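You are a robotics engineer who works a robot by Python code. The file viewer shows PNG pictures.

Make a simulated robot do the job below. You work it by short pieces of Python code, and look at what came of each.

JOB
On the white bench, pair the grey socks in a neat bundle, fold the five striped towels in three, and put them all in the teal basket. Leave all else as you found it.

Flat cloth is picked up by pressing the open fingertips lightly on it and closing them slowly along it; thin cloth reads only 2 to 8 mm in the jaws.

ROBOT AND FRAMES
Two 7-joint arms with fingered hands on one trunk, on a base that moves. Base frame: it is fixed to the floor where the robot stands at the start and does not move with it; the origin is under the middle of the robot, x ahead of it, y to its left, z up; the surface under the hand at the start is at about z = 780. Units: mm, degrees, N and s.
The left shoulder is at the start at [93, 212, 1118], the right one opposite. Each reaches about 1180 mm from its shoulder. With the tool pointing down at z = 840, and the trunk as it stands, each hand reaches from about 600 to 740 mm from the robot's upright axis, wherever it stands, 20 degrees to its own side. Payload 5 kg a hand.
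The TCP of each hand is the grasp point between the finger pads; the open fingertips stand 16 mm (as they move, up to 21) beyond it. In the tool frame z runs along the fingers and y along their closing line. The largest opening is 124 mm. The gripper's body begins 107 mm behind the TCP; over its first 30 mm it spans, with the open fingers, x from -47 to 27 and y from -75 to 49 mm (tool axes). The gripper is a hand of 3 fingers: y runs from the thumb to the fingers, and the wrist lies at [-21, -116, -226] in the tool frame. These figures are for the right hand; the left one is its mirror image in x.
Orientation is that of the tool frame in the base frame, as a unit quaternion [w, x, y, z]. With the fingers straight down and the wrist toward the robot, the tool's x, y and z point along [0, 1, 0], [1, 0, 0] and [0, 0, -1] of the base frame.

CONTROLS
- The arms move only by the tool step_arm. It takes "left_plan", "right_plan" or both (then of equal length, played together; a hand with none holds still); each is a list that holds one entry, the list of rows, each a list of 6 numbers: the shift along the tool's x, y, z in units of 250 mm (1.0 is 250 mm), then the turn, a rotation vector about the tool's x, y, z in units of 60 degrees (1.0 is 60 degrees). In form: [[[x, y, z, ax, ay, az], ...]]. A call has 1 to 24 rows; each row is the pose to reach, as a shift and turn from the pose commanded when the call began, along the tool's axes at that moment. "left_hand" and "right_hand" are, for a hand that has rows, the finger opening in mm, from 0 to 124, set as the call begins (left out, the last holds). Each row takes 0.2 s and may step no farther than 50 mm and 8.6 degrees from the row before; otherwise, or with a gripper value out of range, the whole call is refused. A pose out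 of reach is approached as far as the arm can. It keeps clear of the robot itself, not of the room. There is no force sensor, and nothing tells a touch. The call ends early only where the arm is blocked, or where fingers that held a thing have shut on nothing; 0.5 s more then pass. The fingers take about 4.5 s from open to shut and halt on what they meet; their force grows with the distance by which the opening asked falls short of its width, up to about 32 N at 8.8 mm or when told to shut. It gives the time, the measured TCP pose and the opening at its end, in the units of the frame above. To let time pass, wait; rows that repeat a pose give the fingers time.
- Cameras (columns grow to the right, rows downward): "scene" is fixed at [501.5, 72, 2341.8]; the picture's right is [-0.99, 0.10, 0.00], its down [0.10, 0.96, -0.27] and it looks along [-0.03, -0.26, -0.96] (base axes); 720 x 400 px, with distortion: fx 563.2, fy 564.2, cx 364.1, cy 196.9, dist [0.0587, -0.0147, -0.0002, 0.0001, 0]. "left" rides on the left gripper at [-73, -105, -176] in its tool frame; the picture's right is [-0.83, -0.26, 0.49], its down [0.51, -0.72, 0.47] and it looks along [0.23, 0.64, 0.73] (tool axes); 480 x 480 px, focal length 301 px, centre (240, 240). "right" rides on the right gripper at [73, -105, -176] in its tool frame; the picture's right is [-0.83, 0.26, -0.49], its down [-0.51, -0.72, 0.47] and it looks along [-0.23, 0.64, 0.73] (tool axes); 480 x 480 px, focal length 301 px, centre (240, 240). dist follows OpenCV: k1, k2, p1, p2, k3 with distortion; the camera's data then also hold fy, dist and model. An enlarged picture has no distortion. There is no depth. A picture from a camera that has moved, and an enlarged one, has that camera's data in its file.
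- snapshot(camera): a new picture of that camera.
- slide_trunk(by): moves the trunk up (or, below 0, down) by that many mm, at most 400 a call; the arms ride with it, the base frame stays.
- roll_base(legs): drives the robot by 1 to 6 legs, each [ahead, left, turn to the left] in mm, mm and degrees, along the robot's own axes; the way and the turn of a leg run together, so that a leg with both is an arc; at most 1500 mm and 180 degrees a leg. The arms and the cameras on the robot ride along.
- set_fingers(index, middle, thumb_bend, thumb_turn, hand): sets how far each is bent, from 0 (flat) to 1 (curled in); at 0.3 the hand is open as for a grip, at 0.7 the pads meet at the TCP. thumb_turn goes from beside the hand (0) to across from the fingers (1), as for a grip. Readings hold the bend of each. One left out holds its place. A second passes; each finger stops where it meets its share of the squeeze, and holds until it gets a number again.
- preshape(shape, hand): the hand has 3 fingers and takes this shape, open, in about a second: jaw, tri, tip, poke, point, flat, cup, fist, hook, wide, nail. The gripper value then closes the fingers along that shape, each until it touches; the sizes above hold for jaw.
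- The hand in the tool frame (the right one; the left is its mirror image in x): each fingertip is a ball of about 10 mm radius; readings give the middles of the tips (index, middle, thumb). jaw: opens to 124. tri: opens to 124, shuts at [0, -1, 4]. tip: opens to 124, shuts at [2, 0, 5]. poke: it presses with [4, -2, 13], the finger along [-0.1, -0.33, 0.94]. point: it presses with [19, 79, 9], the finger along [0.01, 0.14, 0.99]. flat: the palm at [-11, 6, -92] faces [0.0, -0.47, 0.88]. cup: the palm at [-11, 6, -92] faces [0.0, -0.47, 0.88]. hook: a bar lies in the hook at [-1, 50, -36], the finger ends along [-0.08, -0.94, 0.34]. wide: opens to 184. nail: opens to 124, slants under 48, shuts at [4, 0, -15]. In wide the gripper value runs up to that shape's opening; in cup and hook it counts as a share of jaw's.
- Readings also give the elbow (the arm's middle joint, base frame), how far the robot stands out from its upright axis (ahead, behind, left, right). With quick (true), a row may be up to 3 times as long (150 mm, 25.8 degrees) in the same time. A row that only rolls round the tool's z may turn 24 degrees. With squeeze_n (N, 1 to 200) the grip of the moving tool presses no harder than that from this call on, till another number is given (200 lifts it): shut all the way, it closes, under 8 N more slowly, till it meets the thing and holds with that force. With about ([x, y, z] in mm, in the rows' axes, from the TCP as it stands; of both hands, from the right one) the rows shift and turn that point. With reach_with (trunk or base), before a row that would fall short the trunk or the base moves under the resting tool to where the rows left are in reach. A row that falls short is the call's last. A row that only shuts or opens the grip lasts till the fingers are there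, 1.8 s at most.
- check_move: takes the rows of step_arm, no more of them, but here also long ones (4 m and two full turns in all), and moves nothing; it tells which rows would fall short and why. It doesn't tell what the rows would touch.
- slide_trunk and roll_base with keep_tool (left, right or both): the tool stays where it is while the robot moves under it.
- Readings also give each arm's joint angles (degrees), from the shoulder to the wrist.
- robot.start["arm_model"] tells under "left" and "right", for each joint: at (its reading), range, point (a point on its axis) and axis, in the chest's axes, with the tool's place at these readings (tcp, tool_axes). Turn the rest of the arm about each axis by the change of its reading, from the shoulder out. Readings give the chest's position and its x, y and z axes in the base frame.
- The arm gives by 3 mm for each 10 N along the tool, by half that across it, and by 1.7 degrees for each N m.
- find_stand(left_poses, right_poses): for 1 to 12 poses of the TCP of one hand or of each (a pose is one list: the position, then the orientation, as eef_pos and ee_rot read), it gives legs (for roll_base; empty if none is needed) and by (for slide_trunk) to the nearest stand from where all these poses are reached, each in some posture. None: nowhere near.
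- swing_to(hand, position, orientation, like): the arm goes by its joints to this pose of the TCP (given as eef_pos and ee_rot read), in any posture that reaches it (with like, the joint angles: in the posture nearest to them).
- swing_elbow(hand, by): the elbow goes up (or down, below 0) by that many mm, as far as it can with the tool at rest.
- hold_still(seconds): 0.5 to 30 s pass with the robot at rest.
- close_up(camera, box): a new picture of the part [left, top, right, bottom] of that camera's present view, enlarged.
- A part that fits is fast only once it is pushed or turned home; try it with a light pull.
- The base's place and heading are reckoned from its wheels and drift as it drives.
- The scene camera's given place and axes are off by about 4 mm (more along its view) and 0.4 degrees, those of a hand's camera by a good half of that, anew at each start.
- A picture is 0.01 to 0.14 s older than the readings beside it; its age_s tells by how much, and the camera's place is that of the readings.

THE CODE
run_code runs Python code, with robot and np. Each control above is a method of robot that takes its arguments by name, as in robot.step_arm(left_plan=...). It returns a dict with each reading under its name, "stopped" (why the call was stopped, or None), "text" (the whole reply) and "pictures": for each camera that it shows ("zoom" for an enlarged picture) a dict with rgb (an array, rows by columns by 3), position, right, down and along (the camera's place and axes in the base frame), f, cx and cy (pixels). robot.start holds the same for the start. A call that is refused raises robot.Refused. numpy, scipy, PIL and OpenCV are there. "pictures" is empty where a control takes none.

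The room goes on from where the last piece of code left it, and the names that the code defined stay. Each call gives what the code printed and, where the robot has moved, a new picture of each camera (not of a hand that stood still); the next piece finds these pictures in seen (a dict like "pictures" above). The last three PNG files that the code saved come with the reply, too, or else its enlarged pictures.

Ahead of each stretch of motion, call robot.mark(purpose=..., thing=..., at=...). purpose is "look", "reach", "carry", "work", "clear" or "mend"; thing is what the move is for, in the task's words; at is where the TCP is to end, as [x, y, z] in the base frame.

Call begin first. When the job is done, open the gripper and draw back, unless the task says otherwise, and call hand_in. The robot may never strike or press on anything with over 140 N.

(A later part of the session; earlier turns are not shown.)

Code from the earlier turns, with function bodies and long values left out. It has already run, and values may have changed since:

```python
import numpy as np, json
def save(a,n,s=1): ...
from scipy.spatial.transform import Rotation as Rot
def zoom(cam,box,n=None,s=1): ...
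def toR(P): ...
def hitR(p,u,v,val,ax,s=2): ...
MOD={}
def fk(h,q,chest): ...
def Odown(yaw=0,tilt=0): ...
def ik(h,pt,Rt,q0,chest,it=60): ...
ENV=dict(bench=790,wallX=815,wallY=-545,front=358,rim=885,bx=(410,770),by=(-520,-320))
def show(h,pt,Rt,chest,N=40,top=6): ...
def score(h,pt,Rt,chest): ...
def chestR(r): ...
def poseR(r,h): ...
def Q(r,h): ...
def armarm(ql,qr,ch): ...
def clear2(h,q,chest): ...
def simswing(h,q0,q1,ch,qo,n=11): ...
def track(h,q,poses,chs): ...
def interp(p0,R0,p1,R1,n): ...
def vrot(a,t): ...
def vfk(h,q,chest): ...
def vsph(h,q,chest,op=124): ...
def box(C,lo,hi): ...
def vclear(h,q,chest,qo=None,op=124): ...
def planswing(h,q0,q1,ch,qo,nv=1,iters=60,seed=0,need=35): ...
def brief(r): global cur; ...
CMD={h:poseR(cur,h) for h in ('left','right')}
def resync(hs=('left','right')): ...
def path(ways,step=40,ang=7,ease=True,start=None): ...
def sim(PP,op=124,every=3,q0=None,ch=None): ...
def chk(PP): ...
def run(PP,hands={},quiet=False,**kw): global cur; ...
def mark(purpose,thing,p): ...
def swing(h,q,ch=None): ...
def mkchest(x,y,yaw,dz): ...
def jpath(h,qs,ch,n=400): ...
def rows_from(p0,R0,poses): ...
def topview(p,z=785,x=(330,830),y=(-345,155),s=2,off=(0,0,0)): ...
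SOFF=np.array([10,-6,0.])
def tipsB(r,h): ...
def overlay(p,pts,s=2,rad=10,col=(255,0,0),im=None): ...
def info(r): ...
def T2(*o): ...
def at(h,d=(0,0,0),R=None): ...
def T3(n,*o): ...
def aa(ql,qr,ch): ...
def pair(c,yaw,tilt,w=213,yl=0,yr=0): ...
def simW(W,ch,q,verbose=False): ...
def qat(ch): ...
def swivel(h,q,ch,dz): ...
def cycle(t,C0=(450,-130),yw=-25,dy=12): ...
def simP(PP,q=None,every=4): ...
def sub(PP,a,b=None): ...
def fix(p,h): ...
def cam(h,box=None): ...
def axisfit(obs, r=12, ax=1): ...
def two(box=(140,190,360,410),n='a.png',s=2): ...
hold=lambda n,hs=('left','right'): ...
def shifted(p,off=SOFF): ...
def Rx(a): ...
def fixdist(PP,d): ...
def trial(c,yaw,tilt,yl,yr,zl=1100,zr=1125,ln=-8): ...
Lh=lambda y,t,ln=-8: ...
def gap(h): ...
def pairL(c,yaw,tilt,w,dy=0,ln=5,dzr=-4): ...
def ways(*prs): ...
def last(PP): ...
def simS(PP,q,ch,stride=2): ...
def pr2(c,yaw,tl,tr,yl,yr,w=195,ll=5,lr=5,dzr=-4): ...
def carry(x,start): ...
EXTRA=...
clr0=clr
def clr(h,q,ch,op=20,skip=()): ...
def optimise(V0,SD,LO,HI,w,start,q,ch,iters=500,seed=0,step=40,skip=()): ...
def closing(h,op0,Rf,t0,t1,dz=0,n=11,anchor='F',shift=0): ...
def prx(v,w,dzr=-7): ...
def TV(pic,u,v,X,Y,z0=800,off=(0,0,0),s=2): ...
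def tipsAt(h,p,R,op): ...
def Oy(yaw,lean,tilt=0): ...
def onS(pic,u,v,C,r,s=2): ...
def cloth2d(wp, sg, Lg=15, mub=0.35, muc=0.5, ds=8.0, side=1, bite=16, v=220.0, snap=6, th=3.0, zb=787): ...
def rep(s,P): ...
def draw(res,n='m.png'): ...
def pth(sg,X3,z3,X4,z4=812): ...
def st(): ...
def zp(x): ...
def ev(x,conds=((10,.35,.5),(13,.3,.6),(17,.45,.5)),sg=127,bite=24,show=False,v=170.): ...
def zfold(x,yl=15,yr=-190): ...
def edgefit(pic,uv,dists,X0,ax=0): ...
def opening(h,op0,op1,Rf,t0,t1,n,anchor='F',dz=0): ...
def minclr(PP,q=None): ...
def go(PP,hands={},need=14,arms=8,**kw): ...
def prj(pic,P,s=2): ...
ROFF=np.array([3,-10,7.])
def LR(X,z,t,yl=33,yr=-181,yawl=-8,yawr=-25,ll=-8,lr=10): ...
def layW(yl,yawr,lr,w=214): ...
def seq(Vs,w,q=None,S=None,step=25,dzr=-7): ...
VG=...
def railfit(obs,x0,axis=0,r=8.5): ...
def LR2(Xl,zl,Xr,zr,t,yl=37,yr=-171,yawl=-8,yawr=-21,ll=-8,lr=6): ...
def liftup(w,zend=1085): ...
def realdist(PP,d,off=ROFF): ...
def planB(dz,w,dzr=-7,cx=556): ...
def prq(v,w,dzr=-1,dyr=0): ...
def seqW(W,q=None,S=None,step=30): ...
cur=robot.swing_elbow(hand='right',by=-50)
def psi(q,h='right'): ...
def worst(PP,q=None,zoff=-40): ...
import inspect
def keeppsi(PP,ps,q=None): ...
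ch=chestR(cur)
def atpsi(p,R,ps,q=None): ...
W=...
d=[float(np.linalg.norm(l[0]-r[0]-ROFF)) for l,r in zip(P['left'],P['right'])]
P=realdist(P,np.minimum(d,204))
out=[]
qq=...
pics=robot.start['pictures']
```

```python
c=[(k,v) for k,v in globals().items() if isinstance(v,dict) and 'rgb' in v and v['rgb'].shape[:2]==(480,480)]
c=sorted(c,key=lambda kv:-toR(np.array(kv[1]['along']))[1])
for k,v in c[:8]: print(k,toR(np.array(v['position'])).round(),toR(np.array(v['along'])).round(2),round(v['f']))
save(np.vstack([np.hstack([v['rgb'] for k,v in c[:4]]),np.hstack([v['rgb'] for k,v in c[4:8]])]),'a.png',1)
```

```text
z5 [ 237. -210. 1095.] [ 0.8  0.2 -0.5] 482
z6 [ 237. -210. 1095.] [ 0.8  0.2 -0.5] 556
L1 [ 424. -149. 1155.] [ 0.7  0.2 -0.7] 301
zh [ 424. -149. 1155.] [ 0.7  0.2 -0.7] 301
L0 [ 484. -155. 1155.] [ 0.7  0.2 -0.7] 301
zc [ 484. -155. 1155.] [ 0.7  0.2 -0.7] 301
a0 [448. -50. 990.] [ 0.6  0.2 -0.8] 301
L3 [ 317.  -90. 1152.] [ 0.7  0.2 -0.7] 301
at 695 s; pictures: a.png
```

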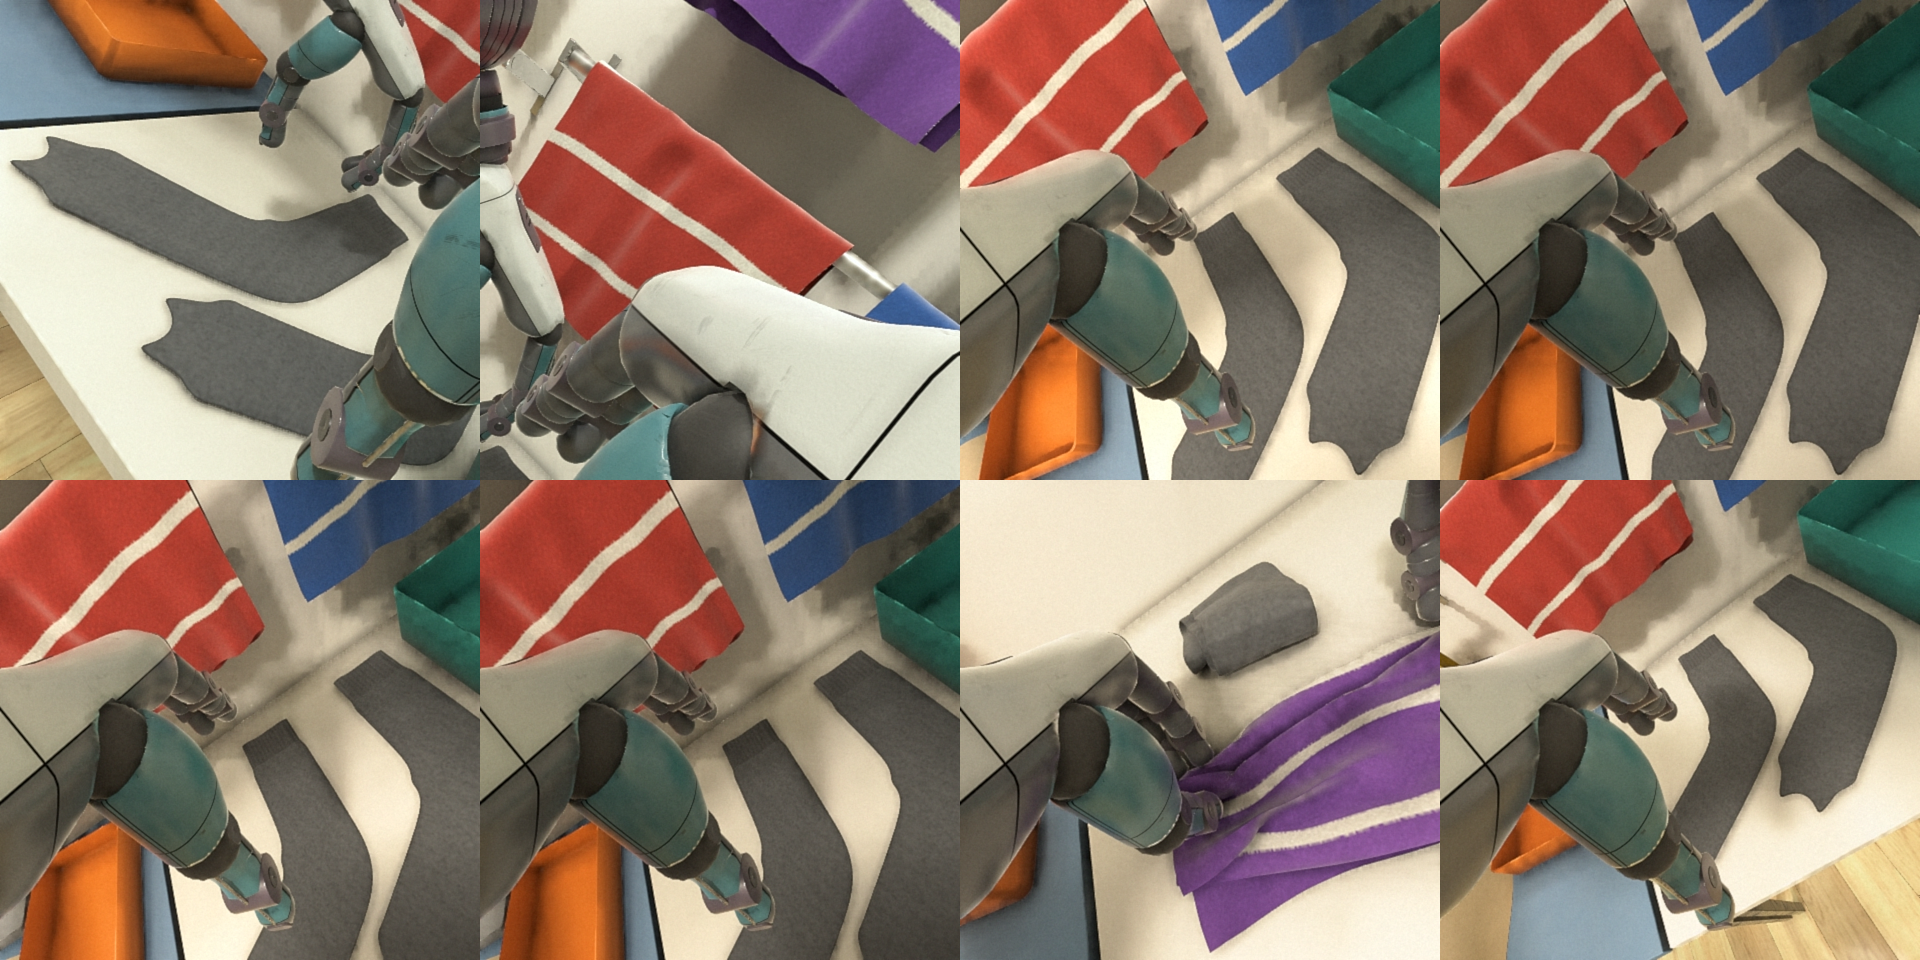

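```python
mark('carry','brown striped towel',P['left'][-1][0])
go({h:P[h][:9] for h in P},{'left':0,'right':0},squeeze_n=12,quiet=True)
print(gap('left'),gap('right'),round(psi(Q(cur,'right'))))
assert gap('left')[0]>18.3 or gap('left')[1]>20.5
assert gap('right')[0]>18.3 or gap('right')[1]>20.5
go({h:P[h][9:] for h in P})
st();print(round(psi(Q(cur,'right'))))
a=cam('left');b=cam('right');save(np.hstack([a['rgb'],b['rgb']]),'a.png',2)
```

```text
clear (41, 'wallX', 'kn', 'r', 0) arms 23 e 0
[20.9 21.4] [20.6 26.1] -85
clear (29, 'frame', 'elbow', 'r', 7) arms 24 e 0
t 700.0 stopped: None | base [-129.4, -28.3, -20.1] trunk [-558.0, 5.0]
  left pR [ 619.5  121.2 1171.3] z [0.34, -0.2, -0.92] y [0.87, -0.3, 0.39] open 2.0 q [ 66  89 -64 125  38 -44  66] elb [ 202.  587. 1367.]
  right pR [ 585.5  -69.  1162.8] z [0.39, -0.04, -0.92] y [0.8, -0.48, 0.37] open 2.2 q [ 89   6 -87 102  22 -94  98] elb [ 212. -427. 1300.]
left [ 618.  120. 1170.] [1.5 1.2 1.3] [[-9.0, 7.2, 4.3], [15.0, 3.1, 5.3], [-0.2, -11.6, 1.7]] [ 0.3 -0.1  0. ] [20.9 21.4]
right [ 586.  -71. 1163.] [-0.5  2.  -0.2] [[8.4, 7.7, 5.5], [-15.5, 13.2, 3.3], [-2.6, -9.5, 3.0]] [-0.1  0.3 -0.2] [20.6 26.1]
-82
at 700 s; pictures: scene, right, left, a.png
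```

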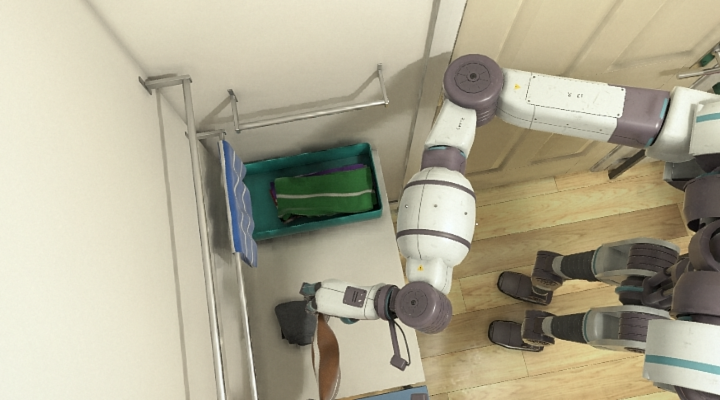

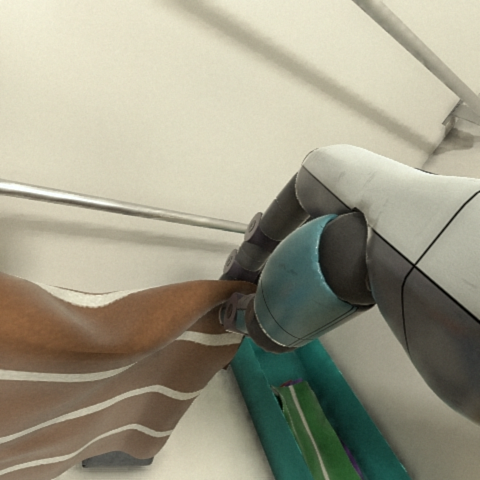

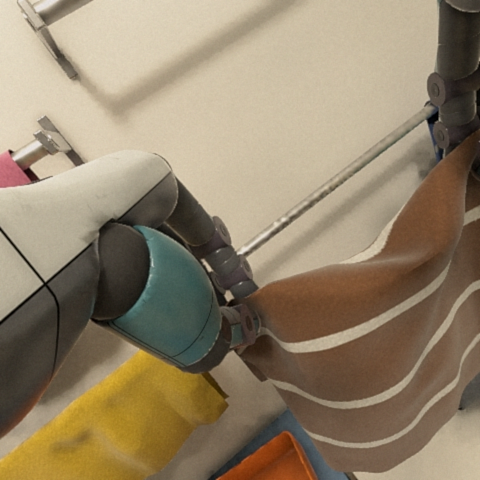

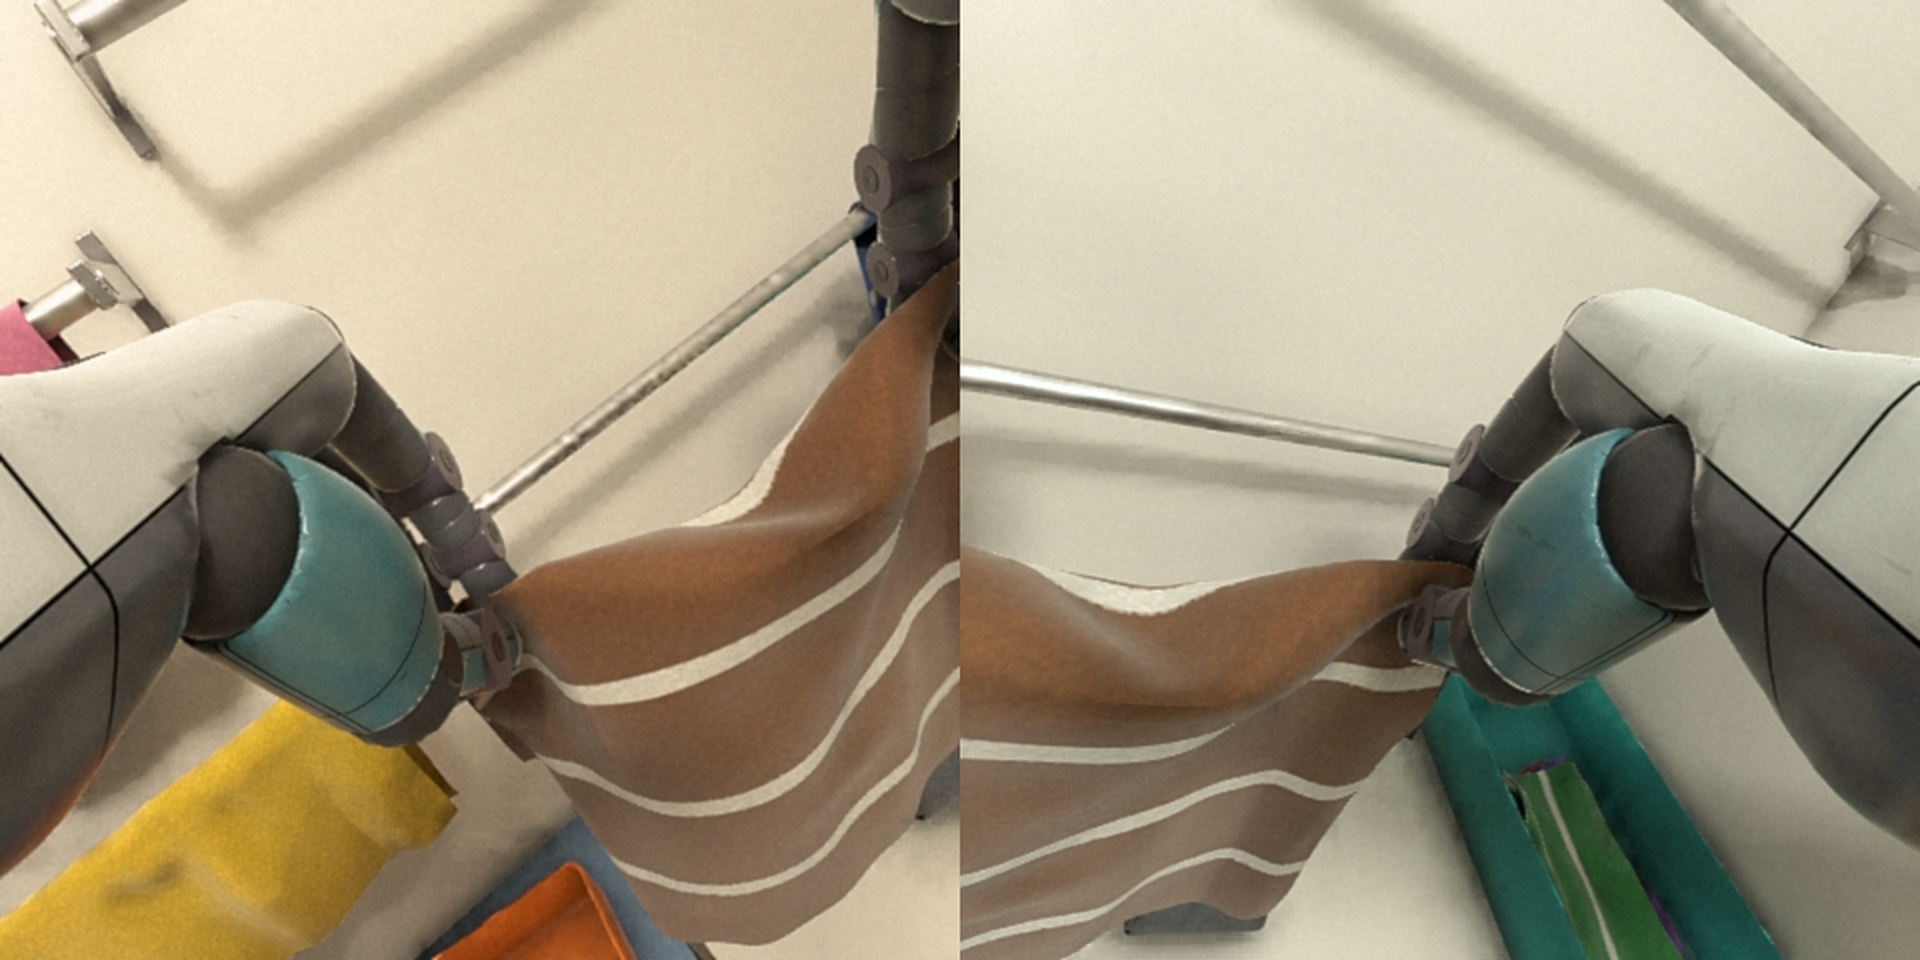

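```python
aH,bH=a,b
print('hem L',hitR(a,690,940,915,2),'hem R',hitR(b,1258-960,918,905,2))
print([k for k in ('VG','VF','VB','VT','SB','SZ','REL') ], np.array(VG).round().tolist() if not isinstance(VG,dict) else VG)
def mkB(dz,w,dzr=-7,cx=556):
    A=[([578,-195,1158,-43,20,37,5,6,8,21],0),([cx,-335,1160,-83,22,28,11,22,-3,24],0),([cx,-362,1132,-90,26,32,14,24,0,22],4),([cx,-362,1082+dz,-90,32,34,11,7,2,4],10)]
    B=[([cx,-366,1062+dz,-90,34,36,11,7,3,4],12),([cx,-391,1035+dz,-90,38,39,12,8,4,4],10),([cx,-430,999+dz,-90,42,42,12,9,5,4],7),([cx,-494,941+dz,-90,45,45,13,10,6,3],3)]
    C=[([cx,-476,924+dz,-90,36,38,15,12,3,2],5),([cx,-434,881+dz,-90,16,16,14,15,-1,2],9),([cx,-390,839+dz,-90,0,-2,17,18,-3,1],11)]
    return [[prq(v,w,dzr,dy) for v,dy in X] for X in (A,B,C)]
A_,B_,C_=mkB(12,208)
ch=chestR(cur)
for dzE in (-150,-220,-280):
    q0={'left':Q(cur,'left'),'right':swivel('right',Q(cur,'right'),ch,dzE)}
    print('---',dzE,round(psi(q0['right'])),np.round(q0['right']),np.round(fk('right',q0['right'],ch)[2][3]))
    q,S=seqW(ways(*A_),q0)
    q,S=seqW(ways(B_[-1],C_[-1]),q,S)
```

```text
hem L [618.5 136.6 915. ] hem R [582.1 -77.  905. ]
['VG', 'VF', 'VB', 'VT', 'SB', 'SZ', 'REL'] [[552.0, -386.0, 885.0, -90.0, 4.0, 6.0, 17.0, 19.0, -1.0, 4.0], [546.0, -350.0, 1060.0, -90.0, 25.0, 27.0, 14.0, 23.0, 0.0, 17.0], [540.0, -345.0, 1225.0, -90.0, 30.0, 38.0, 10.0, 22.0, 0.0, 18.0], [536.0, -415.0, 1305.0, -90.0, 30.0, 40.0, 5.0, 14.0, 0.0, 10.0]]
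--- -150 -52 [ 67.   1. -65. 102.   1. -99.  74.] [ 179. -365. 1141.]
sim n 11 e 0 clear (-33, 'wallY', 'elbow', 'r', 10) lim (17, 'r', 6, 0) arms (26, 'cam', 'cam', 1) |q6|min 43
    [ 74  61 -65 110  49 -48  48] [ 57  24 -65 121 -19 -94  90] Relb [  36. -511. 1090.]
sim n 9 e 0 clear (-33, 'wallY', 'elbow', 'r', 0) lim (2, 'r', 6, 8) arms (87, 'cam', 'cam', 2) |q6|min 37
    [ 83  40 -73  87  79 -37  -5] [  55   24  -62  122  -26 -113   92] Relb [  30. -506. 1080.]
sim n 2 e 0 clear (-21, 'wallY', 'elbow', 'r', 0) lim (0, 'r', 6, 0) arms (106, 'cam', 'cam', 0) |q6|min 34
    [ 79  35 -71  80  89 -34 -17] [  51   21  -62  117  -36 -115   90] Relb [  26. -478. 1051.]
sim n 6 e 0 clear (17, 'wallY', 'elbow', 'r', 0) lim (0, 'r', 6, 0) arms (29, 'cam', 'cam', 5) |q6|min 31
    [ 72  34 -65  77 100 -31 -34] [  39   -2  -41  102  -62 -115   63] Relb [  48. -291.  979.]
sim n 9 e 0 clear (20, 'blue', 'h3', 'l', 2) lim (1, 'r', 6, 0) arms (29, 'cam', 'cam', 0) |q6|min 26
    [ 58  10 -46  50 116 -28 -74] [ 33  11 -40  91 -60 -98  81] Relb [ -39. -368.  954.]
sim n 9 e 0 clear (17, 'blue', 'h3', 'l', 7) lim (16, 'r', 6, 7) arms (31, 'cam', 'cam', 0) |q6|min 24
    [ 77  17 -88  52  84 -37 -17] [ 29   1 -25  94 -23 -99  65] Relb [ -28. -295.  939.]
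--- -220 -35 [ 57.  -5. -55. 102. -11. -98.  61.] [ 154. -300. 1076.]
sim n 11 e 0 clear (41, 'wallY', 'elbow', 'r', 10) lim (18, 'r', 6, 0) arms (26, 'cam', 'cam', 1) |q6|min 43
    [ 74  61 -65 110  49 -48  48] [ 44  17 -51 121 -26 -88  76] Relb [   9. -437. 1011.]
sim n 9 e 0 clear (42, 'wallY', 'elbow', 'r', 0) lim (10, 'r', 6, 8) arms (87, 'cam', 'cam', 2) |q6|min 37
    [ 83  40 -73  87  79 -37  -5] [  42   15  -48  122  -38 -105   78] Relb [   4. -425. 1001.]
sim n 2 e 0 clear (57, 'wallY', 'elbow', 'r', 0) lim (8, 'r', 6, 1) arms (106, 'cam', 'cam', 0) |q6|min 34
    [ 79  35 -71  80  89 -34 -17] [  42   15  -51  117  -46 -107   81] Relb [   3. -418.  997.]
sim n 6 e 0 clear (37, 'blue', 'kn', 'l', 5) lim (0, 'r', 6, 2) arms (29, 'cam', 'cam', 5) |q6|min 31
    [ 72  34 -65  77 100 -31 -34] [  39   -2  -41  102  -62 -115   63] Relb [  48. -291.  979.]
sim n 9 e 0 clear (20, 'blue', 'h3', 'l', 2) lim (1, 'r', 6, 0) arms (29, 'cam', 'cam', 0) |q6|min 26
    [ 58  10 -46  50 116 -28 -74] [ 33  11 -40  91 -60 -98  81] Relb [ -39. -368.  954.]
sim n 9 e 0 clear (17, 'blue', 'h3', 'l', 7) lim (16, 'r', 6, 7) arms (31, 'cam', 'cam', 0) |q6|min 24
    [ 77  17 -88  52  84 -37 -17] [ 29   1 -25  94 -23 -99  65] Relb [ -28. -295.  939.]
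--- -280 -9 [ 42. -18. -40. 102. -28. -91.  42.] [ 108. -171. 1020.]
sim n 11 e 0 clear (105, 'railU', 'h3', 'l', 10) lim (6, 'r', 2, 0) arms (26, 'cam', 'cam', 1) |q6|min 43
    [ 74  61 -65 110  49 -48  48] [ 29   0 -34 121 -35 -75  55] Relb [ -23. -276.  938.]
sim n 9 e 0 clear (76, 'railU', 'fore0', 'l', 8) lim (19, 'r', 2, 8) arms (87, 'cam', 'cam', 2) |q6|min 37
    [ 83  40 -73  87  79 -37  -5] [ 27  -4 -30 122 -53 -86  60] Relb [ -25. -247.  934.]
sim n 2 e 0 clear (61, 'blue', 'kn', 'l', 1) lim (20, 'r', 2, 0) arms (106, 'cam', 'cam', 0) |q6|min 34
    [ 79  35 -71  80  89 -34 -17] [ 26  -3 -33 117 -62 -86  65] Relb [ -35. -245.  930.]
sim n 6 e 0 clear (37, 'blue', 'kn', 'l', 5) lim (11, 'r', 2, 5) arms (29, 'cam', 'cam', 5) |q6|min 31
    [ 72  34 -65  77 100 -31 -34] [  32  -12  -31  102  -73 -103   58] Relb [  31. -198.  961.]
sim n 9 e 0 clear (20, 'blue', 'h3', 'l', 2) lim (12, 'r', 2, 0) arms (29, 'cam', 'cam', 0) |q6|min 26
    [ 58  10 -46  50 116 -28 -74] [ 27   2 -28  91 -71 -87  76] Relb [ -48. -290.  930.]
sim n 9 e 0 clear (17, 'blue', 'h3', 'l', 7) lim (14, 'r', 2, 7) arms (31, 'cam', 'cam', 0) |q6|min 24
    [ 77  17 -88  52  84 -37 -17] [ 25  -9 -14  94 -35 -93  55] Relb [ -20. -210.  935.]
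at 700 s; pictures: none, as the robot has not moved
```

```python
mark('carry','brown striped towel',CMD['right'][0])
cur=robot.swing_elbow(hand='right',by=-265);print(cur['text'][:200]);brief(cur);st();print(round(psi(Q(cur,'right'))))
P=path(ways(*A_),step=34)
q=simP(P);print(minclr(P));print(len(P['left']))
```

```text
time_s: 702.4
left_eef_pos: [608.1, 169.9, 1171.9]
left_ee_rot: [0.18, 0.78, 0.593, 0.088]
left_opening: 2.0
left_shape: jaw
left_bend: [0.71, 0.71, 0.67, 1.0]
left_fingertips: [[-9.0, 7.2, 4.3], [15.
t 702.4 stopped: None | base [-129.4, -28.3, -20.1] trunk [-558.0, 5.0]
  left pR [ 619.6  121.7 1171.9] z [0.34, -0.2, -0.92] y [0.87, -0.3, 0.39] open 2.0 q [ 66  89 -64 125  38 -44  66] elb [ 202.  587. 1367.]
  right pR [ 586.1  -68.5 1164.5] z [0.4, -0.04, -0.92] y [0.8, -0.48, 0.37] open 2.2 q [ 49 -12 -47 102 -20 -95  51] elb [ 131. -237. 1040.]
left [ 618.  120. 1170.] [1.6 1.7 1.9] [[-9.0, 7.2, 4.3], [15.0, 3.1, 5.3], [-0.2, -11.6, 1.7]] [ 0.3 -0.   0.2] [20.9 21.4]
right [ 586.  -71. 1163.] [0.1 2.5 1.5] [[8.4, 7.7, 5.5], [-15.5, 13.2, 3.3], [-2.6, -9.5, 3.0]] [ 0.1  0.1 -0.2] [20.6 26.1]
-22
sim n 21 e 0 clear (37, 'blue', 'kn', 'l', 20) lim (1, 'r', 6, 20) arms (30, 'cam', 'cam', 20) |q6|min 31
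    [ 72  34 -65  77 100 -31 -34] [  38   -3  -40  102  -63 -114   63] Relb [  46. -280.  976.]
((37, 'blue', 'kn', 'l', 20), 30, np.float64(0.29036820368175986))
21
at 702 s; pictures: scene
```

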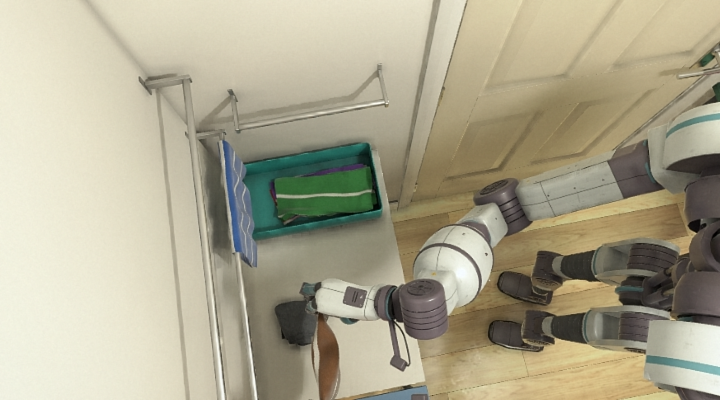

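```python
A_,B_,C_=mkB(12,210)
P=realdist(path(ways(*A_[:3]),step=34),207);n=len(P['left']);print(n)
mark('carry','brown striped towel',P['left'][-1][0])
for i0,i1 in [(0,6),(6,11),(11,n)]:
    go({h:P[h][i0:i1] for h in P},need=20,quiet=True)
    print(round(psi(Q(cur,'right'))),np.round(Q(cur,'right')),gap('left'),gap('right'))
st()
a=cam('left');b=cam('right');save(np.hstack([a['rgb'],b['rgb']]),'a.png',2)
z=zoom('scene',[230,120,410,260],'b.png',1.5)
```

```text
17
clear (115, 'railU', 'h3', 'l', 5) arms 32 e 0
-36 [ 47.  10. -51. 116. -21. -91.  69.] [20.9 21.3] [20.6 26.1]
clear (49, 'wallY', 'elbow', 'r', 3) arms 72 e 0
-36 [ 42.  16. -49. 122. -32. -95.  76.] [20.9 21.3] [20.6 26.1]
clear (52, 'wallY', 'elbow', 'r', 0) arms 98 e 0
-31 [  38.   12.  -48.  117.  -50. -104.   77.] [20.9 21.3] [20.6 26.1]
left [ 661. -362. 1132.] [ 1.4  1.4 -0.4] [[-9.0, 7.2, 4.3], [14.9, 3.3, 3.8], [-0.2, -11.6, 1.7]] [ 0.2 -0.2 -0. ] [20.9 21.3]
right [ 451. -358. 1125.] [-0.8  2.5 -0.2] [[8.4, 7.7, 5.5], [-15.5, 13.2, 3.3], [-2.6, -9.5, 3.0]] [-0.  -0.  -0.2] [20.6 26.1]
at 711 s; pictures: scene, right, left, a.png, b.png
```

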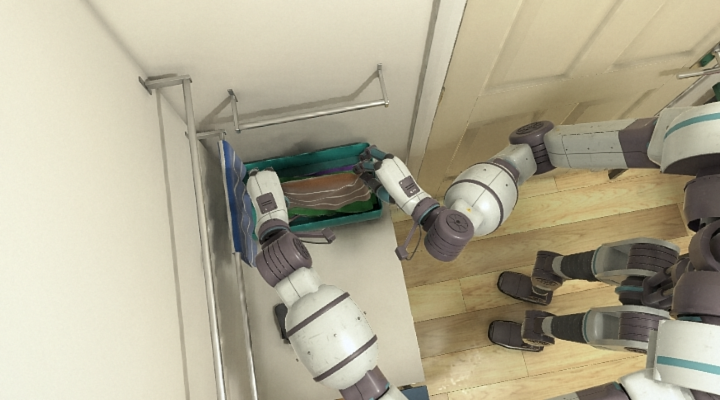

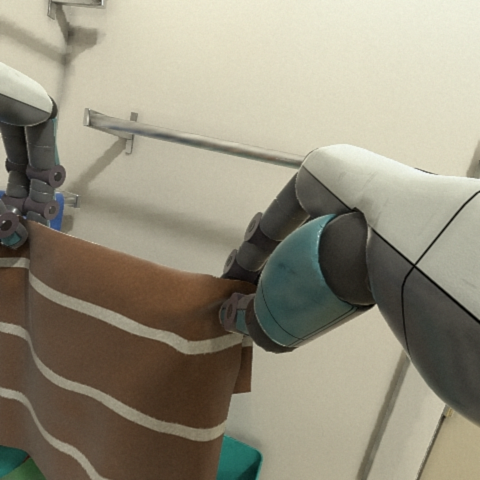

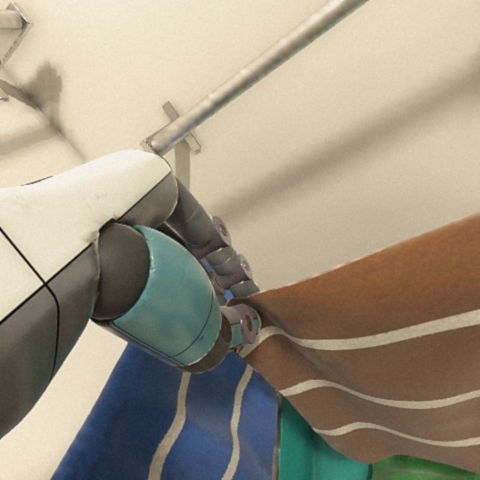

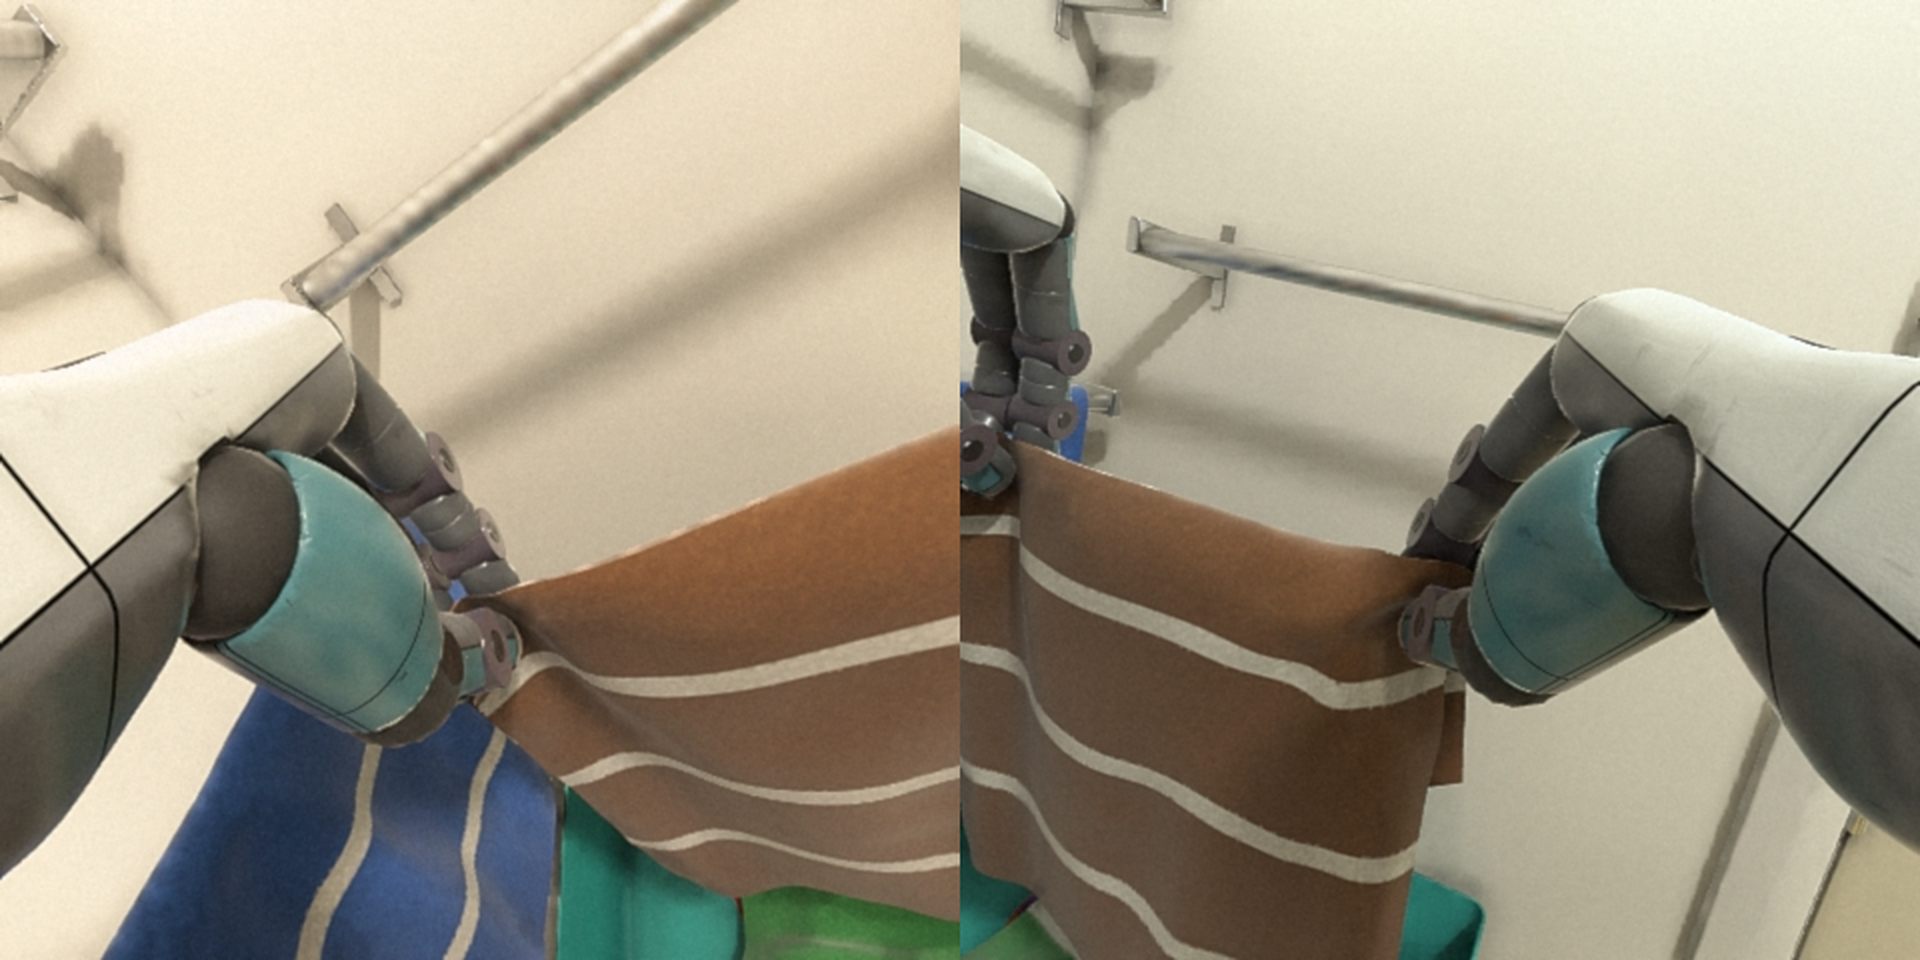

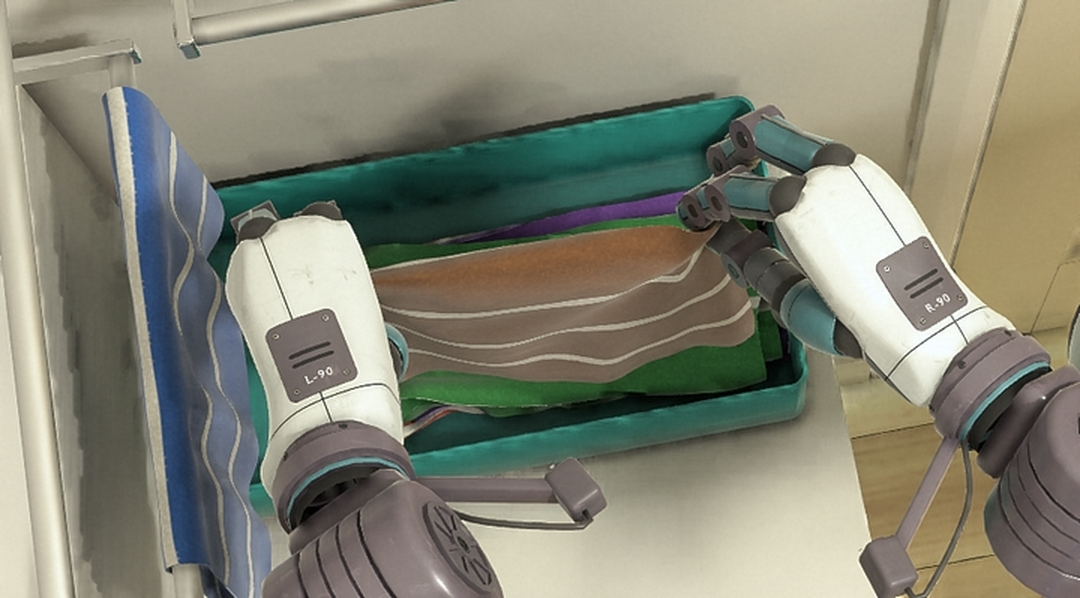

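```python
for nm,(u,v),zz in [('hem',(405,372),877),('hem',(500,376),877),('hem',(600,382),877),('hem',(690,352),877),('hem R corner',(753,335),877),('stack near',(500,408),825),('stack near',(640,398),825),('stack near R',(765,383),825),('stack far',(380,248),825),('stack far',(670,215),825),('rim near',(600,432),876),('rim R',(805,385),876)]:
    print(nm,np.round(hitR(z,u,v,zz,2,1.5)+SOFF))
for n_,o in [('hemL',[(a,740,896),(b,1030-960,893)]),('stripe5 L',[(a,625,838),(b,0,762)])]:
    T3(n_,*o)
print([np.round(hitR(a,u,v,-378,1)) for u,v in [(625,838),(700,885),(740,896),(800,887),(955,918)]])
P2=realdist(path(ways(A_[3]),step=20),207);simP(P2);print(minclr(P2))
```

```text
hem [ 648. -378.  877.]
hem [ 590. -364.  877.]
hem [ 529. -350.  877.]
hem [ 470. -359.  877.]
hem R corner [ 429. -363.  877.]
stack near [ 596. -357.  825.]
stack near [ 506. -348.  825.]
stack near R [ 424. -343.  825.]
stack far [ 657. -478.  825.]
stack far [ 465. -467.  825.]
rim near [ 534. -318.  876.]
rim R [ 403. -325.  876.]
hemL           [ 688.9 -416.8  803.6] [6.2, 6.2]
stripe5 L      [ 719.7 -396.6  908.6] [2.1, 2.1]
[array([ 700., -378.,  946.]), array([ 684., -378.,  892.]), array([ 668., -378.,  877.]), array([ 636., -378.,  881.]), array([ 576., -378.,  838.])]
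sim n 6 e 0 clear (36, 'blue', 'kn', 'l', 5) lim (0, 'r', 6, 3) arms (31, 'cam', 'cam', 5) |q6|min 31
    [ 72  34 -65  77 100 -31 -34] [  39   -2  -41  102  -62 -115   63] Relb [  47. -291.  979.]
((36, 'blue', 'kn', 'l', 5), 31, np.float64(0.2298380413349755))
at 711 s; pictures: none, as the robot has not moved
```

```python
mark('work','brown striped towel',B_[1][0][0])
P=realdist(path(ways(A_[3],B_[0],B_[1]),step=17),207);print(len(P['left']))
go(P)
st();print(round(psi(Q(cur,'right'))))
a=cam('left');b=cam('right');save(np.hstack([a['rgb'],b['rgb']]),'a.png',2)
z=zoom('scene',[230,120,410,260],'b.png',1.5)
```

```text
9
clear (18, 'blue', 'h3', 'l', 7) arms 32 e 0
t 712.9 stopped: None | base [-129.4, -28.3, -20.1] trunk [-558.0, 5.0]
  left pR [ 662.4 -389.4 1047.1] z [0.08, -0.6, -0.79] y [0.2, -0.77, 0.6] open 1.8 q [ 65  29 -60  72 106 -27 -46] elb [ 389.  203. 1155.]
  right pR [ 449.6 -377.9 1039.6] z [0.14, -0.62, -0.77] y [0.06, -0.77, 0.63] open 2.2 q [  35    0  -41  100  -64 -109   68] elb [  13. -296.  958.]
left [ 661. -391. 1047.] [1.4 1.6 0.1] [[-9.0, 7.2, 4.3], [14.9, 3.3, 3.8], [-0.2, -11.6, 1.7]] [ 0.  -0.3 -0. ] [20.9 21.3]
right [ 451. -381. 1040.] [-1.4  3.1 -0.4] [[8.4, 7.7, 5.5], [-15.5, 13.2, 3.3], [-2.6, -9.5, 3.0]] [ 0.3  0.1 -0.1] [20.6 26.1]
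-19
at 714 s; pictures: scene, right, left, a.png, b.png
```

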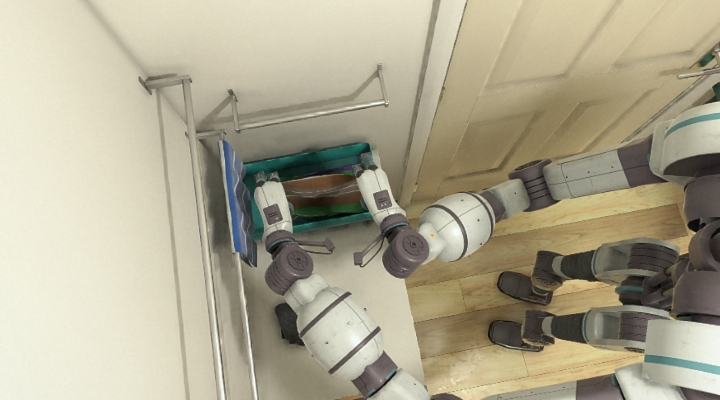

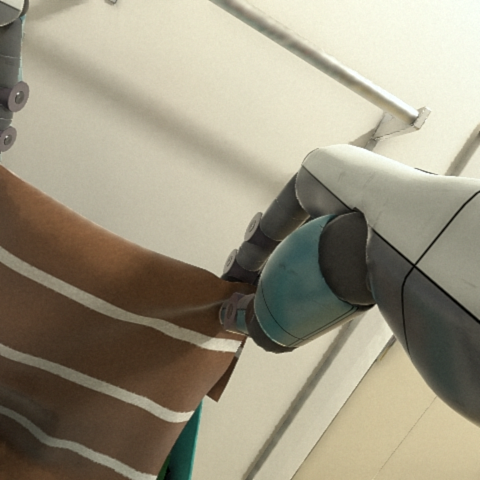

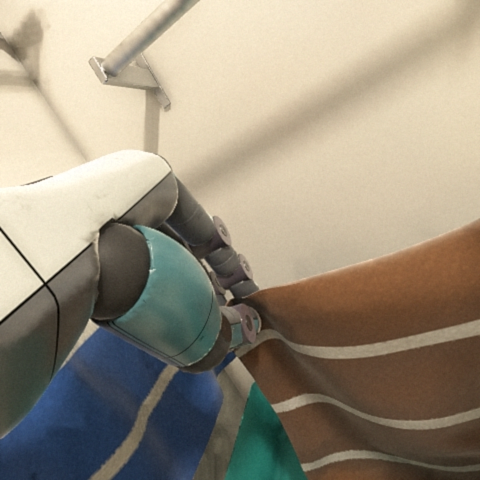

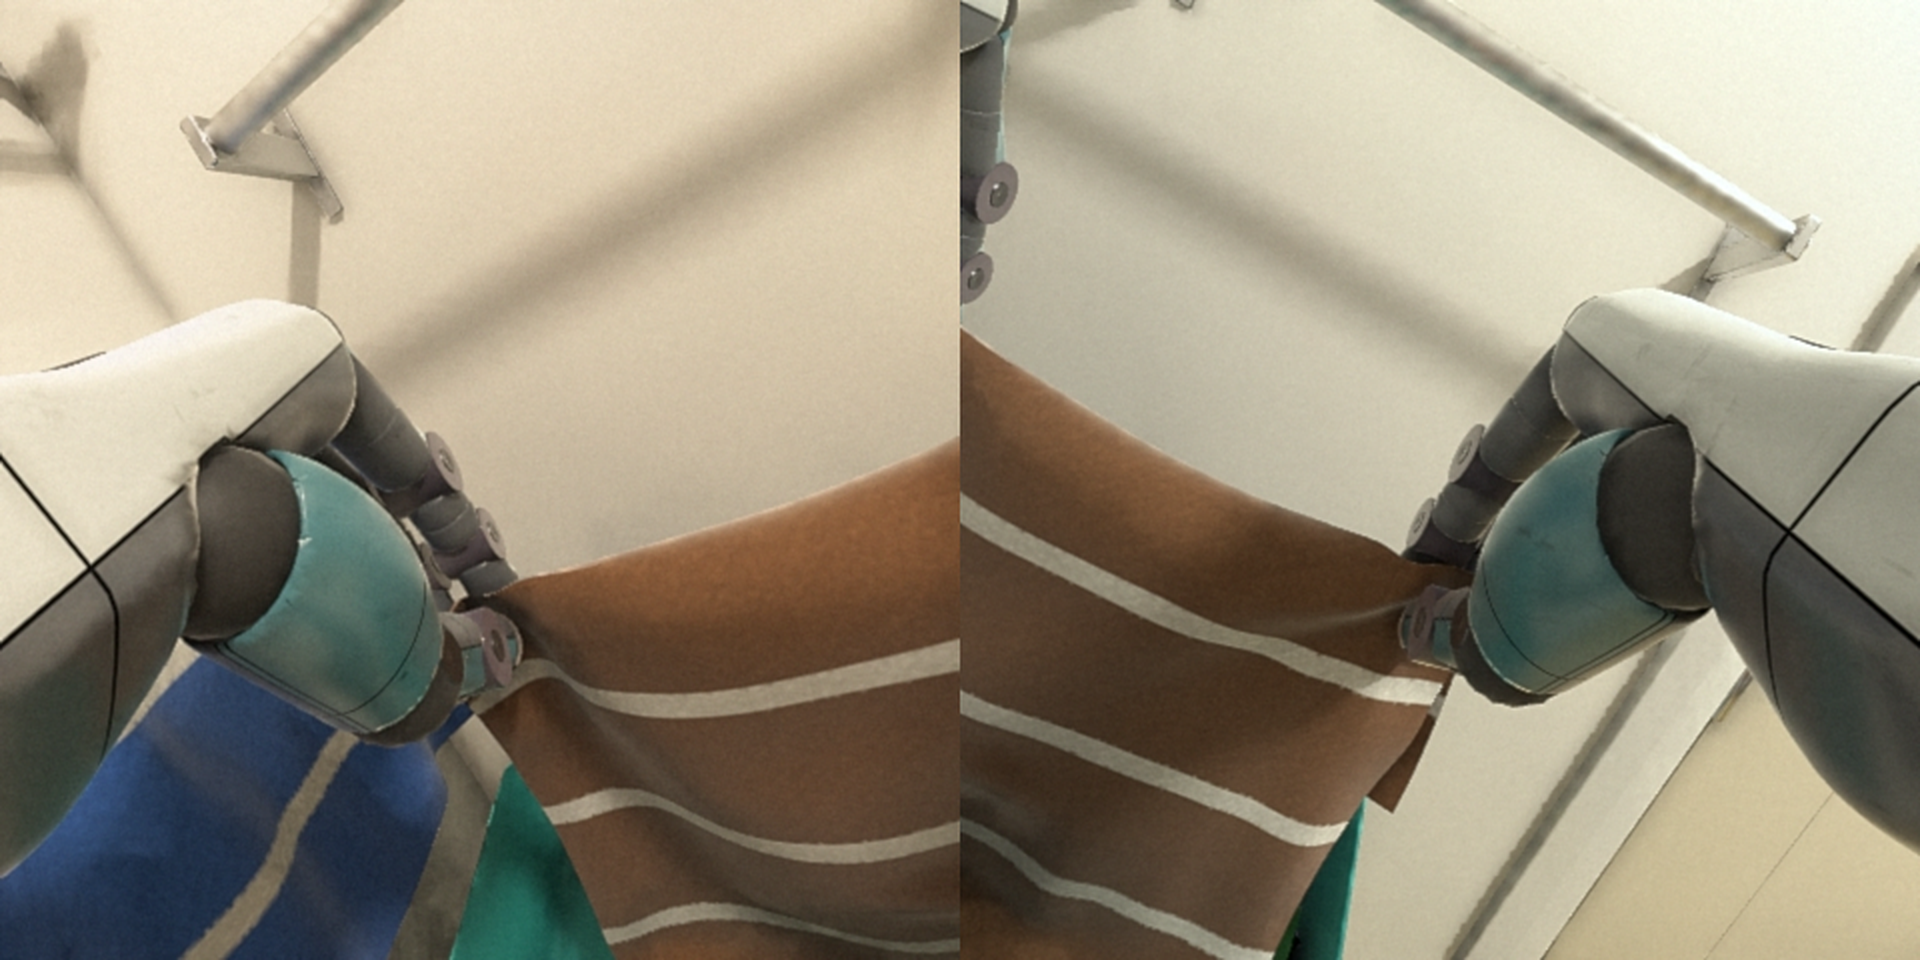

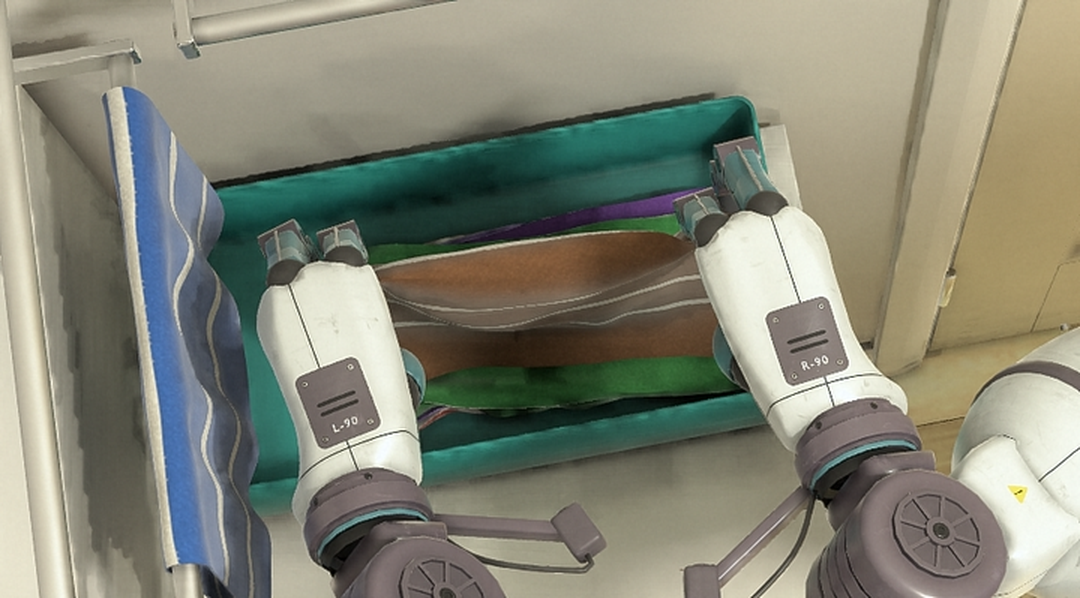

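```python
for nm,(u,v),zz in [('hem',(425,377),827),('hem',(560,367),827),('hem',(705,355),827)]:
    print(nm,np.round(hitR(z,u,v,zz,2,1.5)+SOFF))
cx=556;w=210
V=[([cx,-368,1080,-90,34,36,11,7,3,4],11),([cx,-348,1099,-90,32,34,11,7,2,4],10),([cx,-342,1092,-90,32,34,11,7,2,4],10),([cx,-346,1074,-90,34,36,11,7,3,4],10),([cx,-372,1047,-90,38,39,12,8,4,4],9)]
P=realdist(path(ways(*[prq(v,w,-7,dy) for v,dy in V]),step=14),207);print(len(P['left']))
mark('mend','brown striped towel',P['left'][-1][0])
go(P)
z=zoom('scene',[230,120,410,260],'b.png',1.5)
```

```text
hem [ 641. -386.  827.]
hem [ 553. -377.  827.]
hem [ 460. -368.  827.]
12
clear (18, 'blue', 'h3', 'l', 0) arms 31 e 0
t 716.8 stopped: None | base [-129.4, -28.4, -20.1] trunk [-558.0, 5.0]
  left pR [ 662.7 -369.8 1046.9] z [0.08, -0.6, -0.8] y [0.2, -0.77, 0.6] open 1.8 q [ 65  32 -60  74 107 -27 -46] elb [ 389.  222. 1157.]
  right pR [ 449.7 -360.7 1039.2] z [0.14, -0.62, -0.77] y [0.06, -0.77, 0.63] open 2.2 q [  35    0  -42   99  -65 -110   69] elb [  16. -290.  959.]
at 717 s; pictures: scene, right, left, b.png
```

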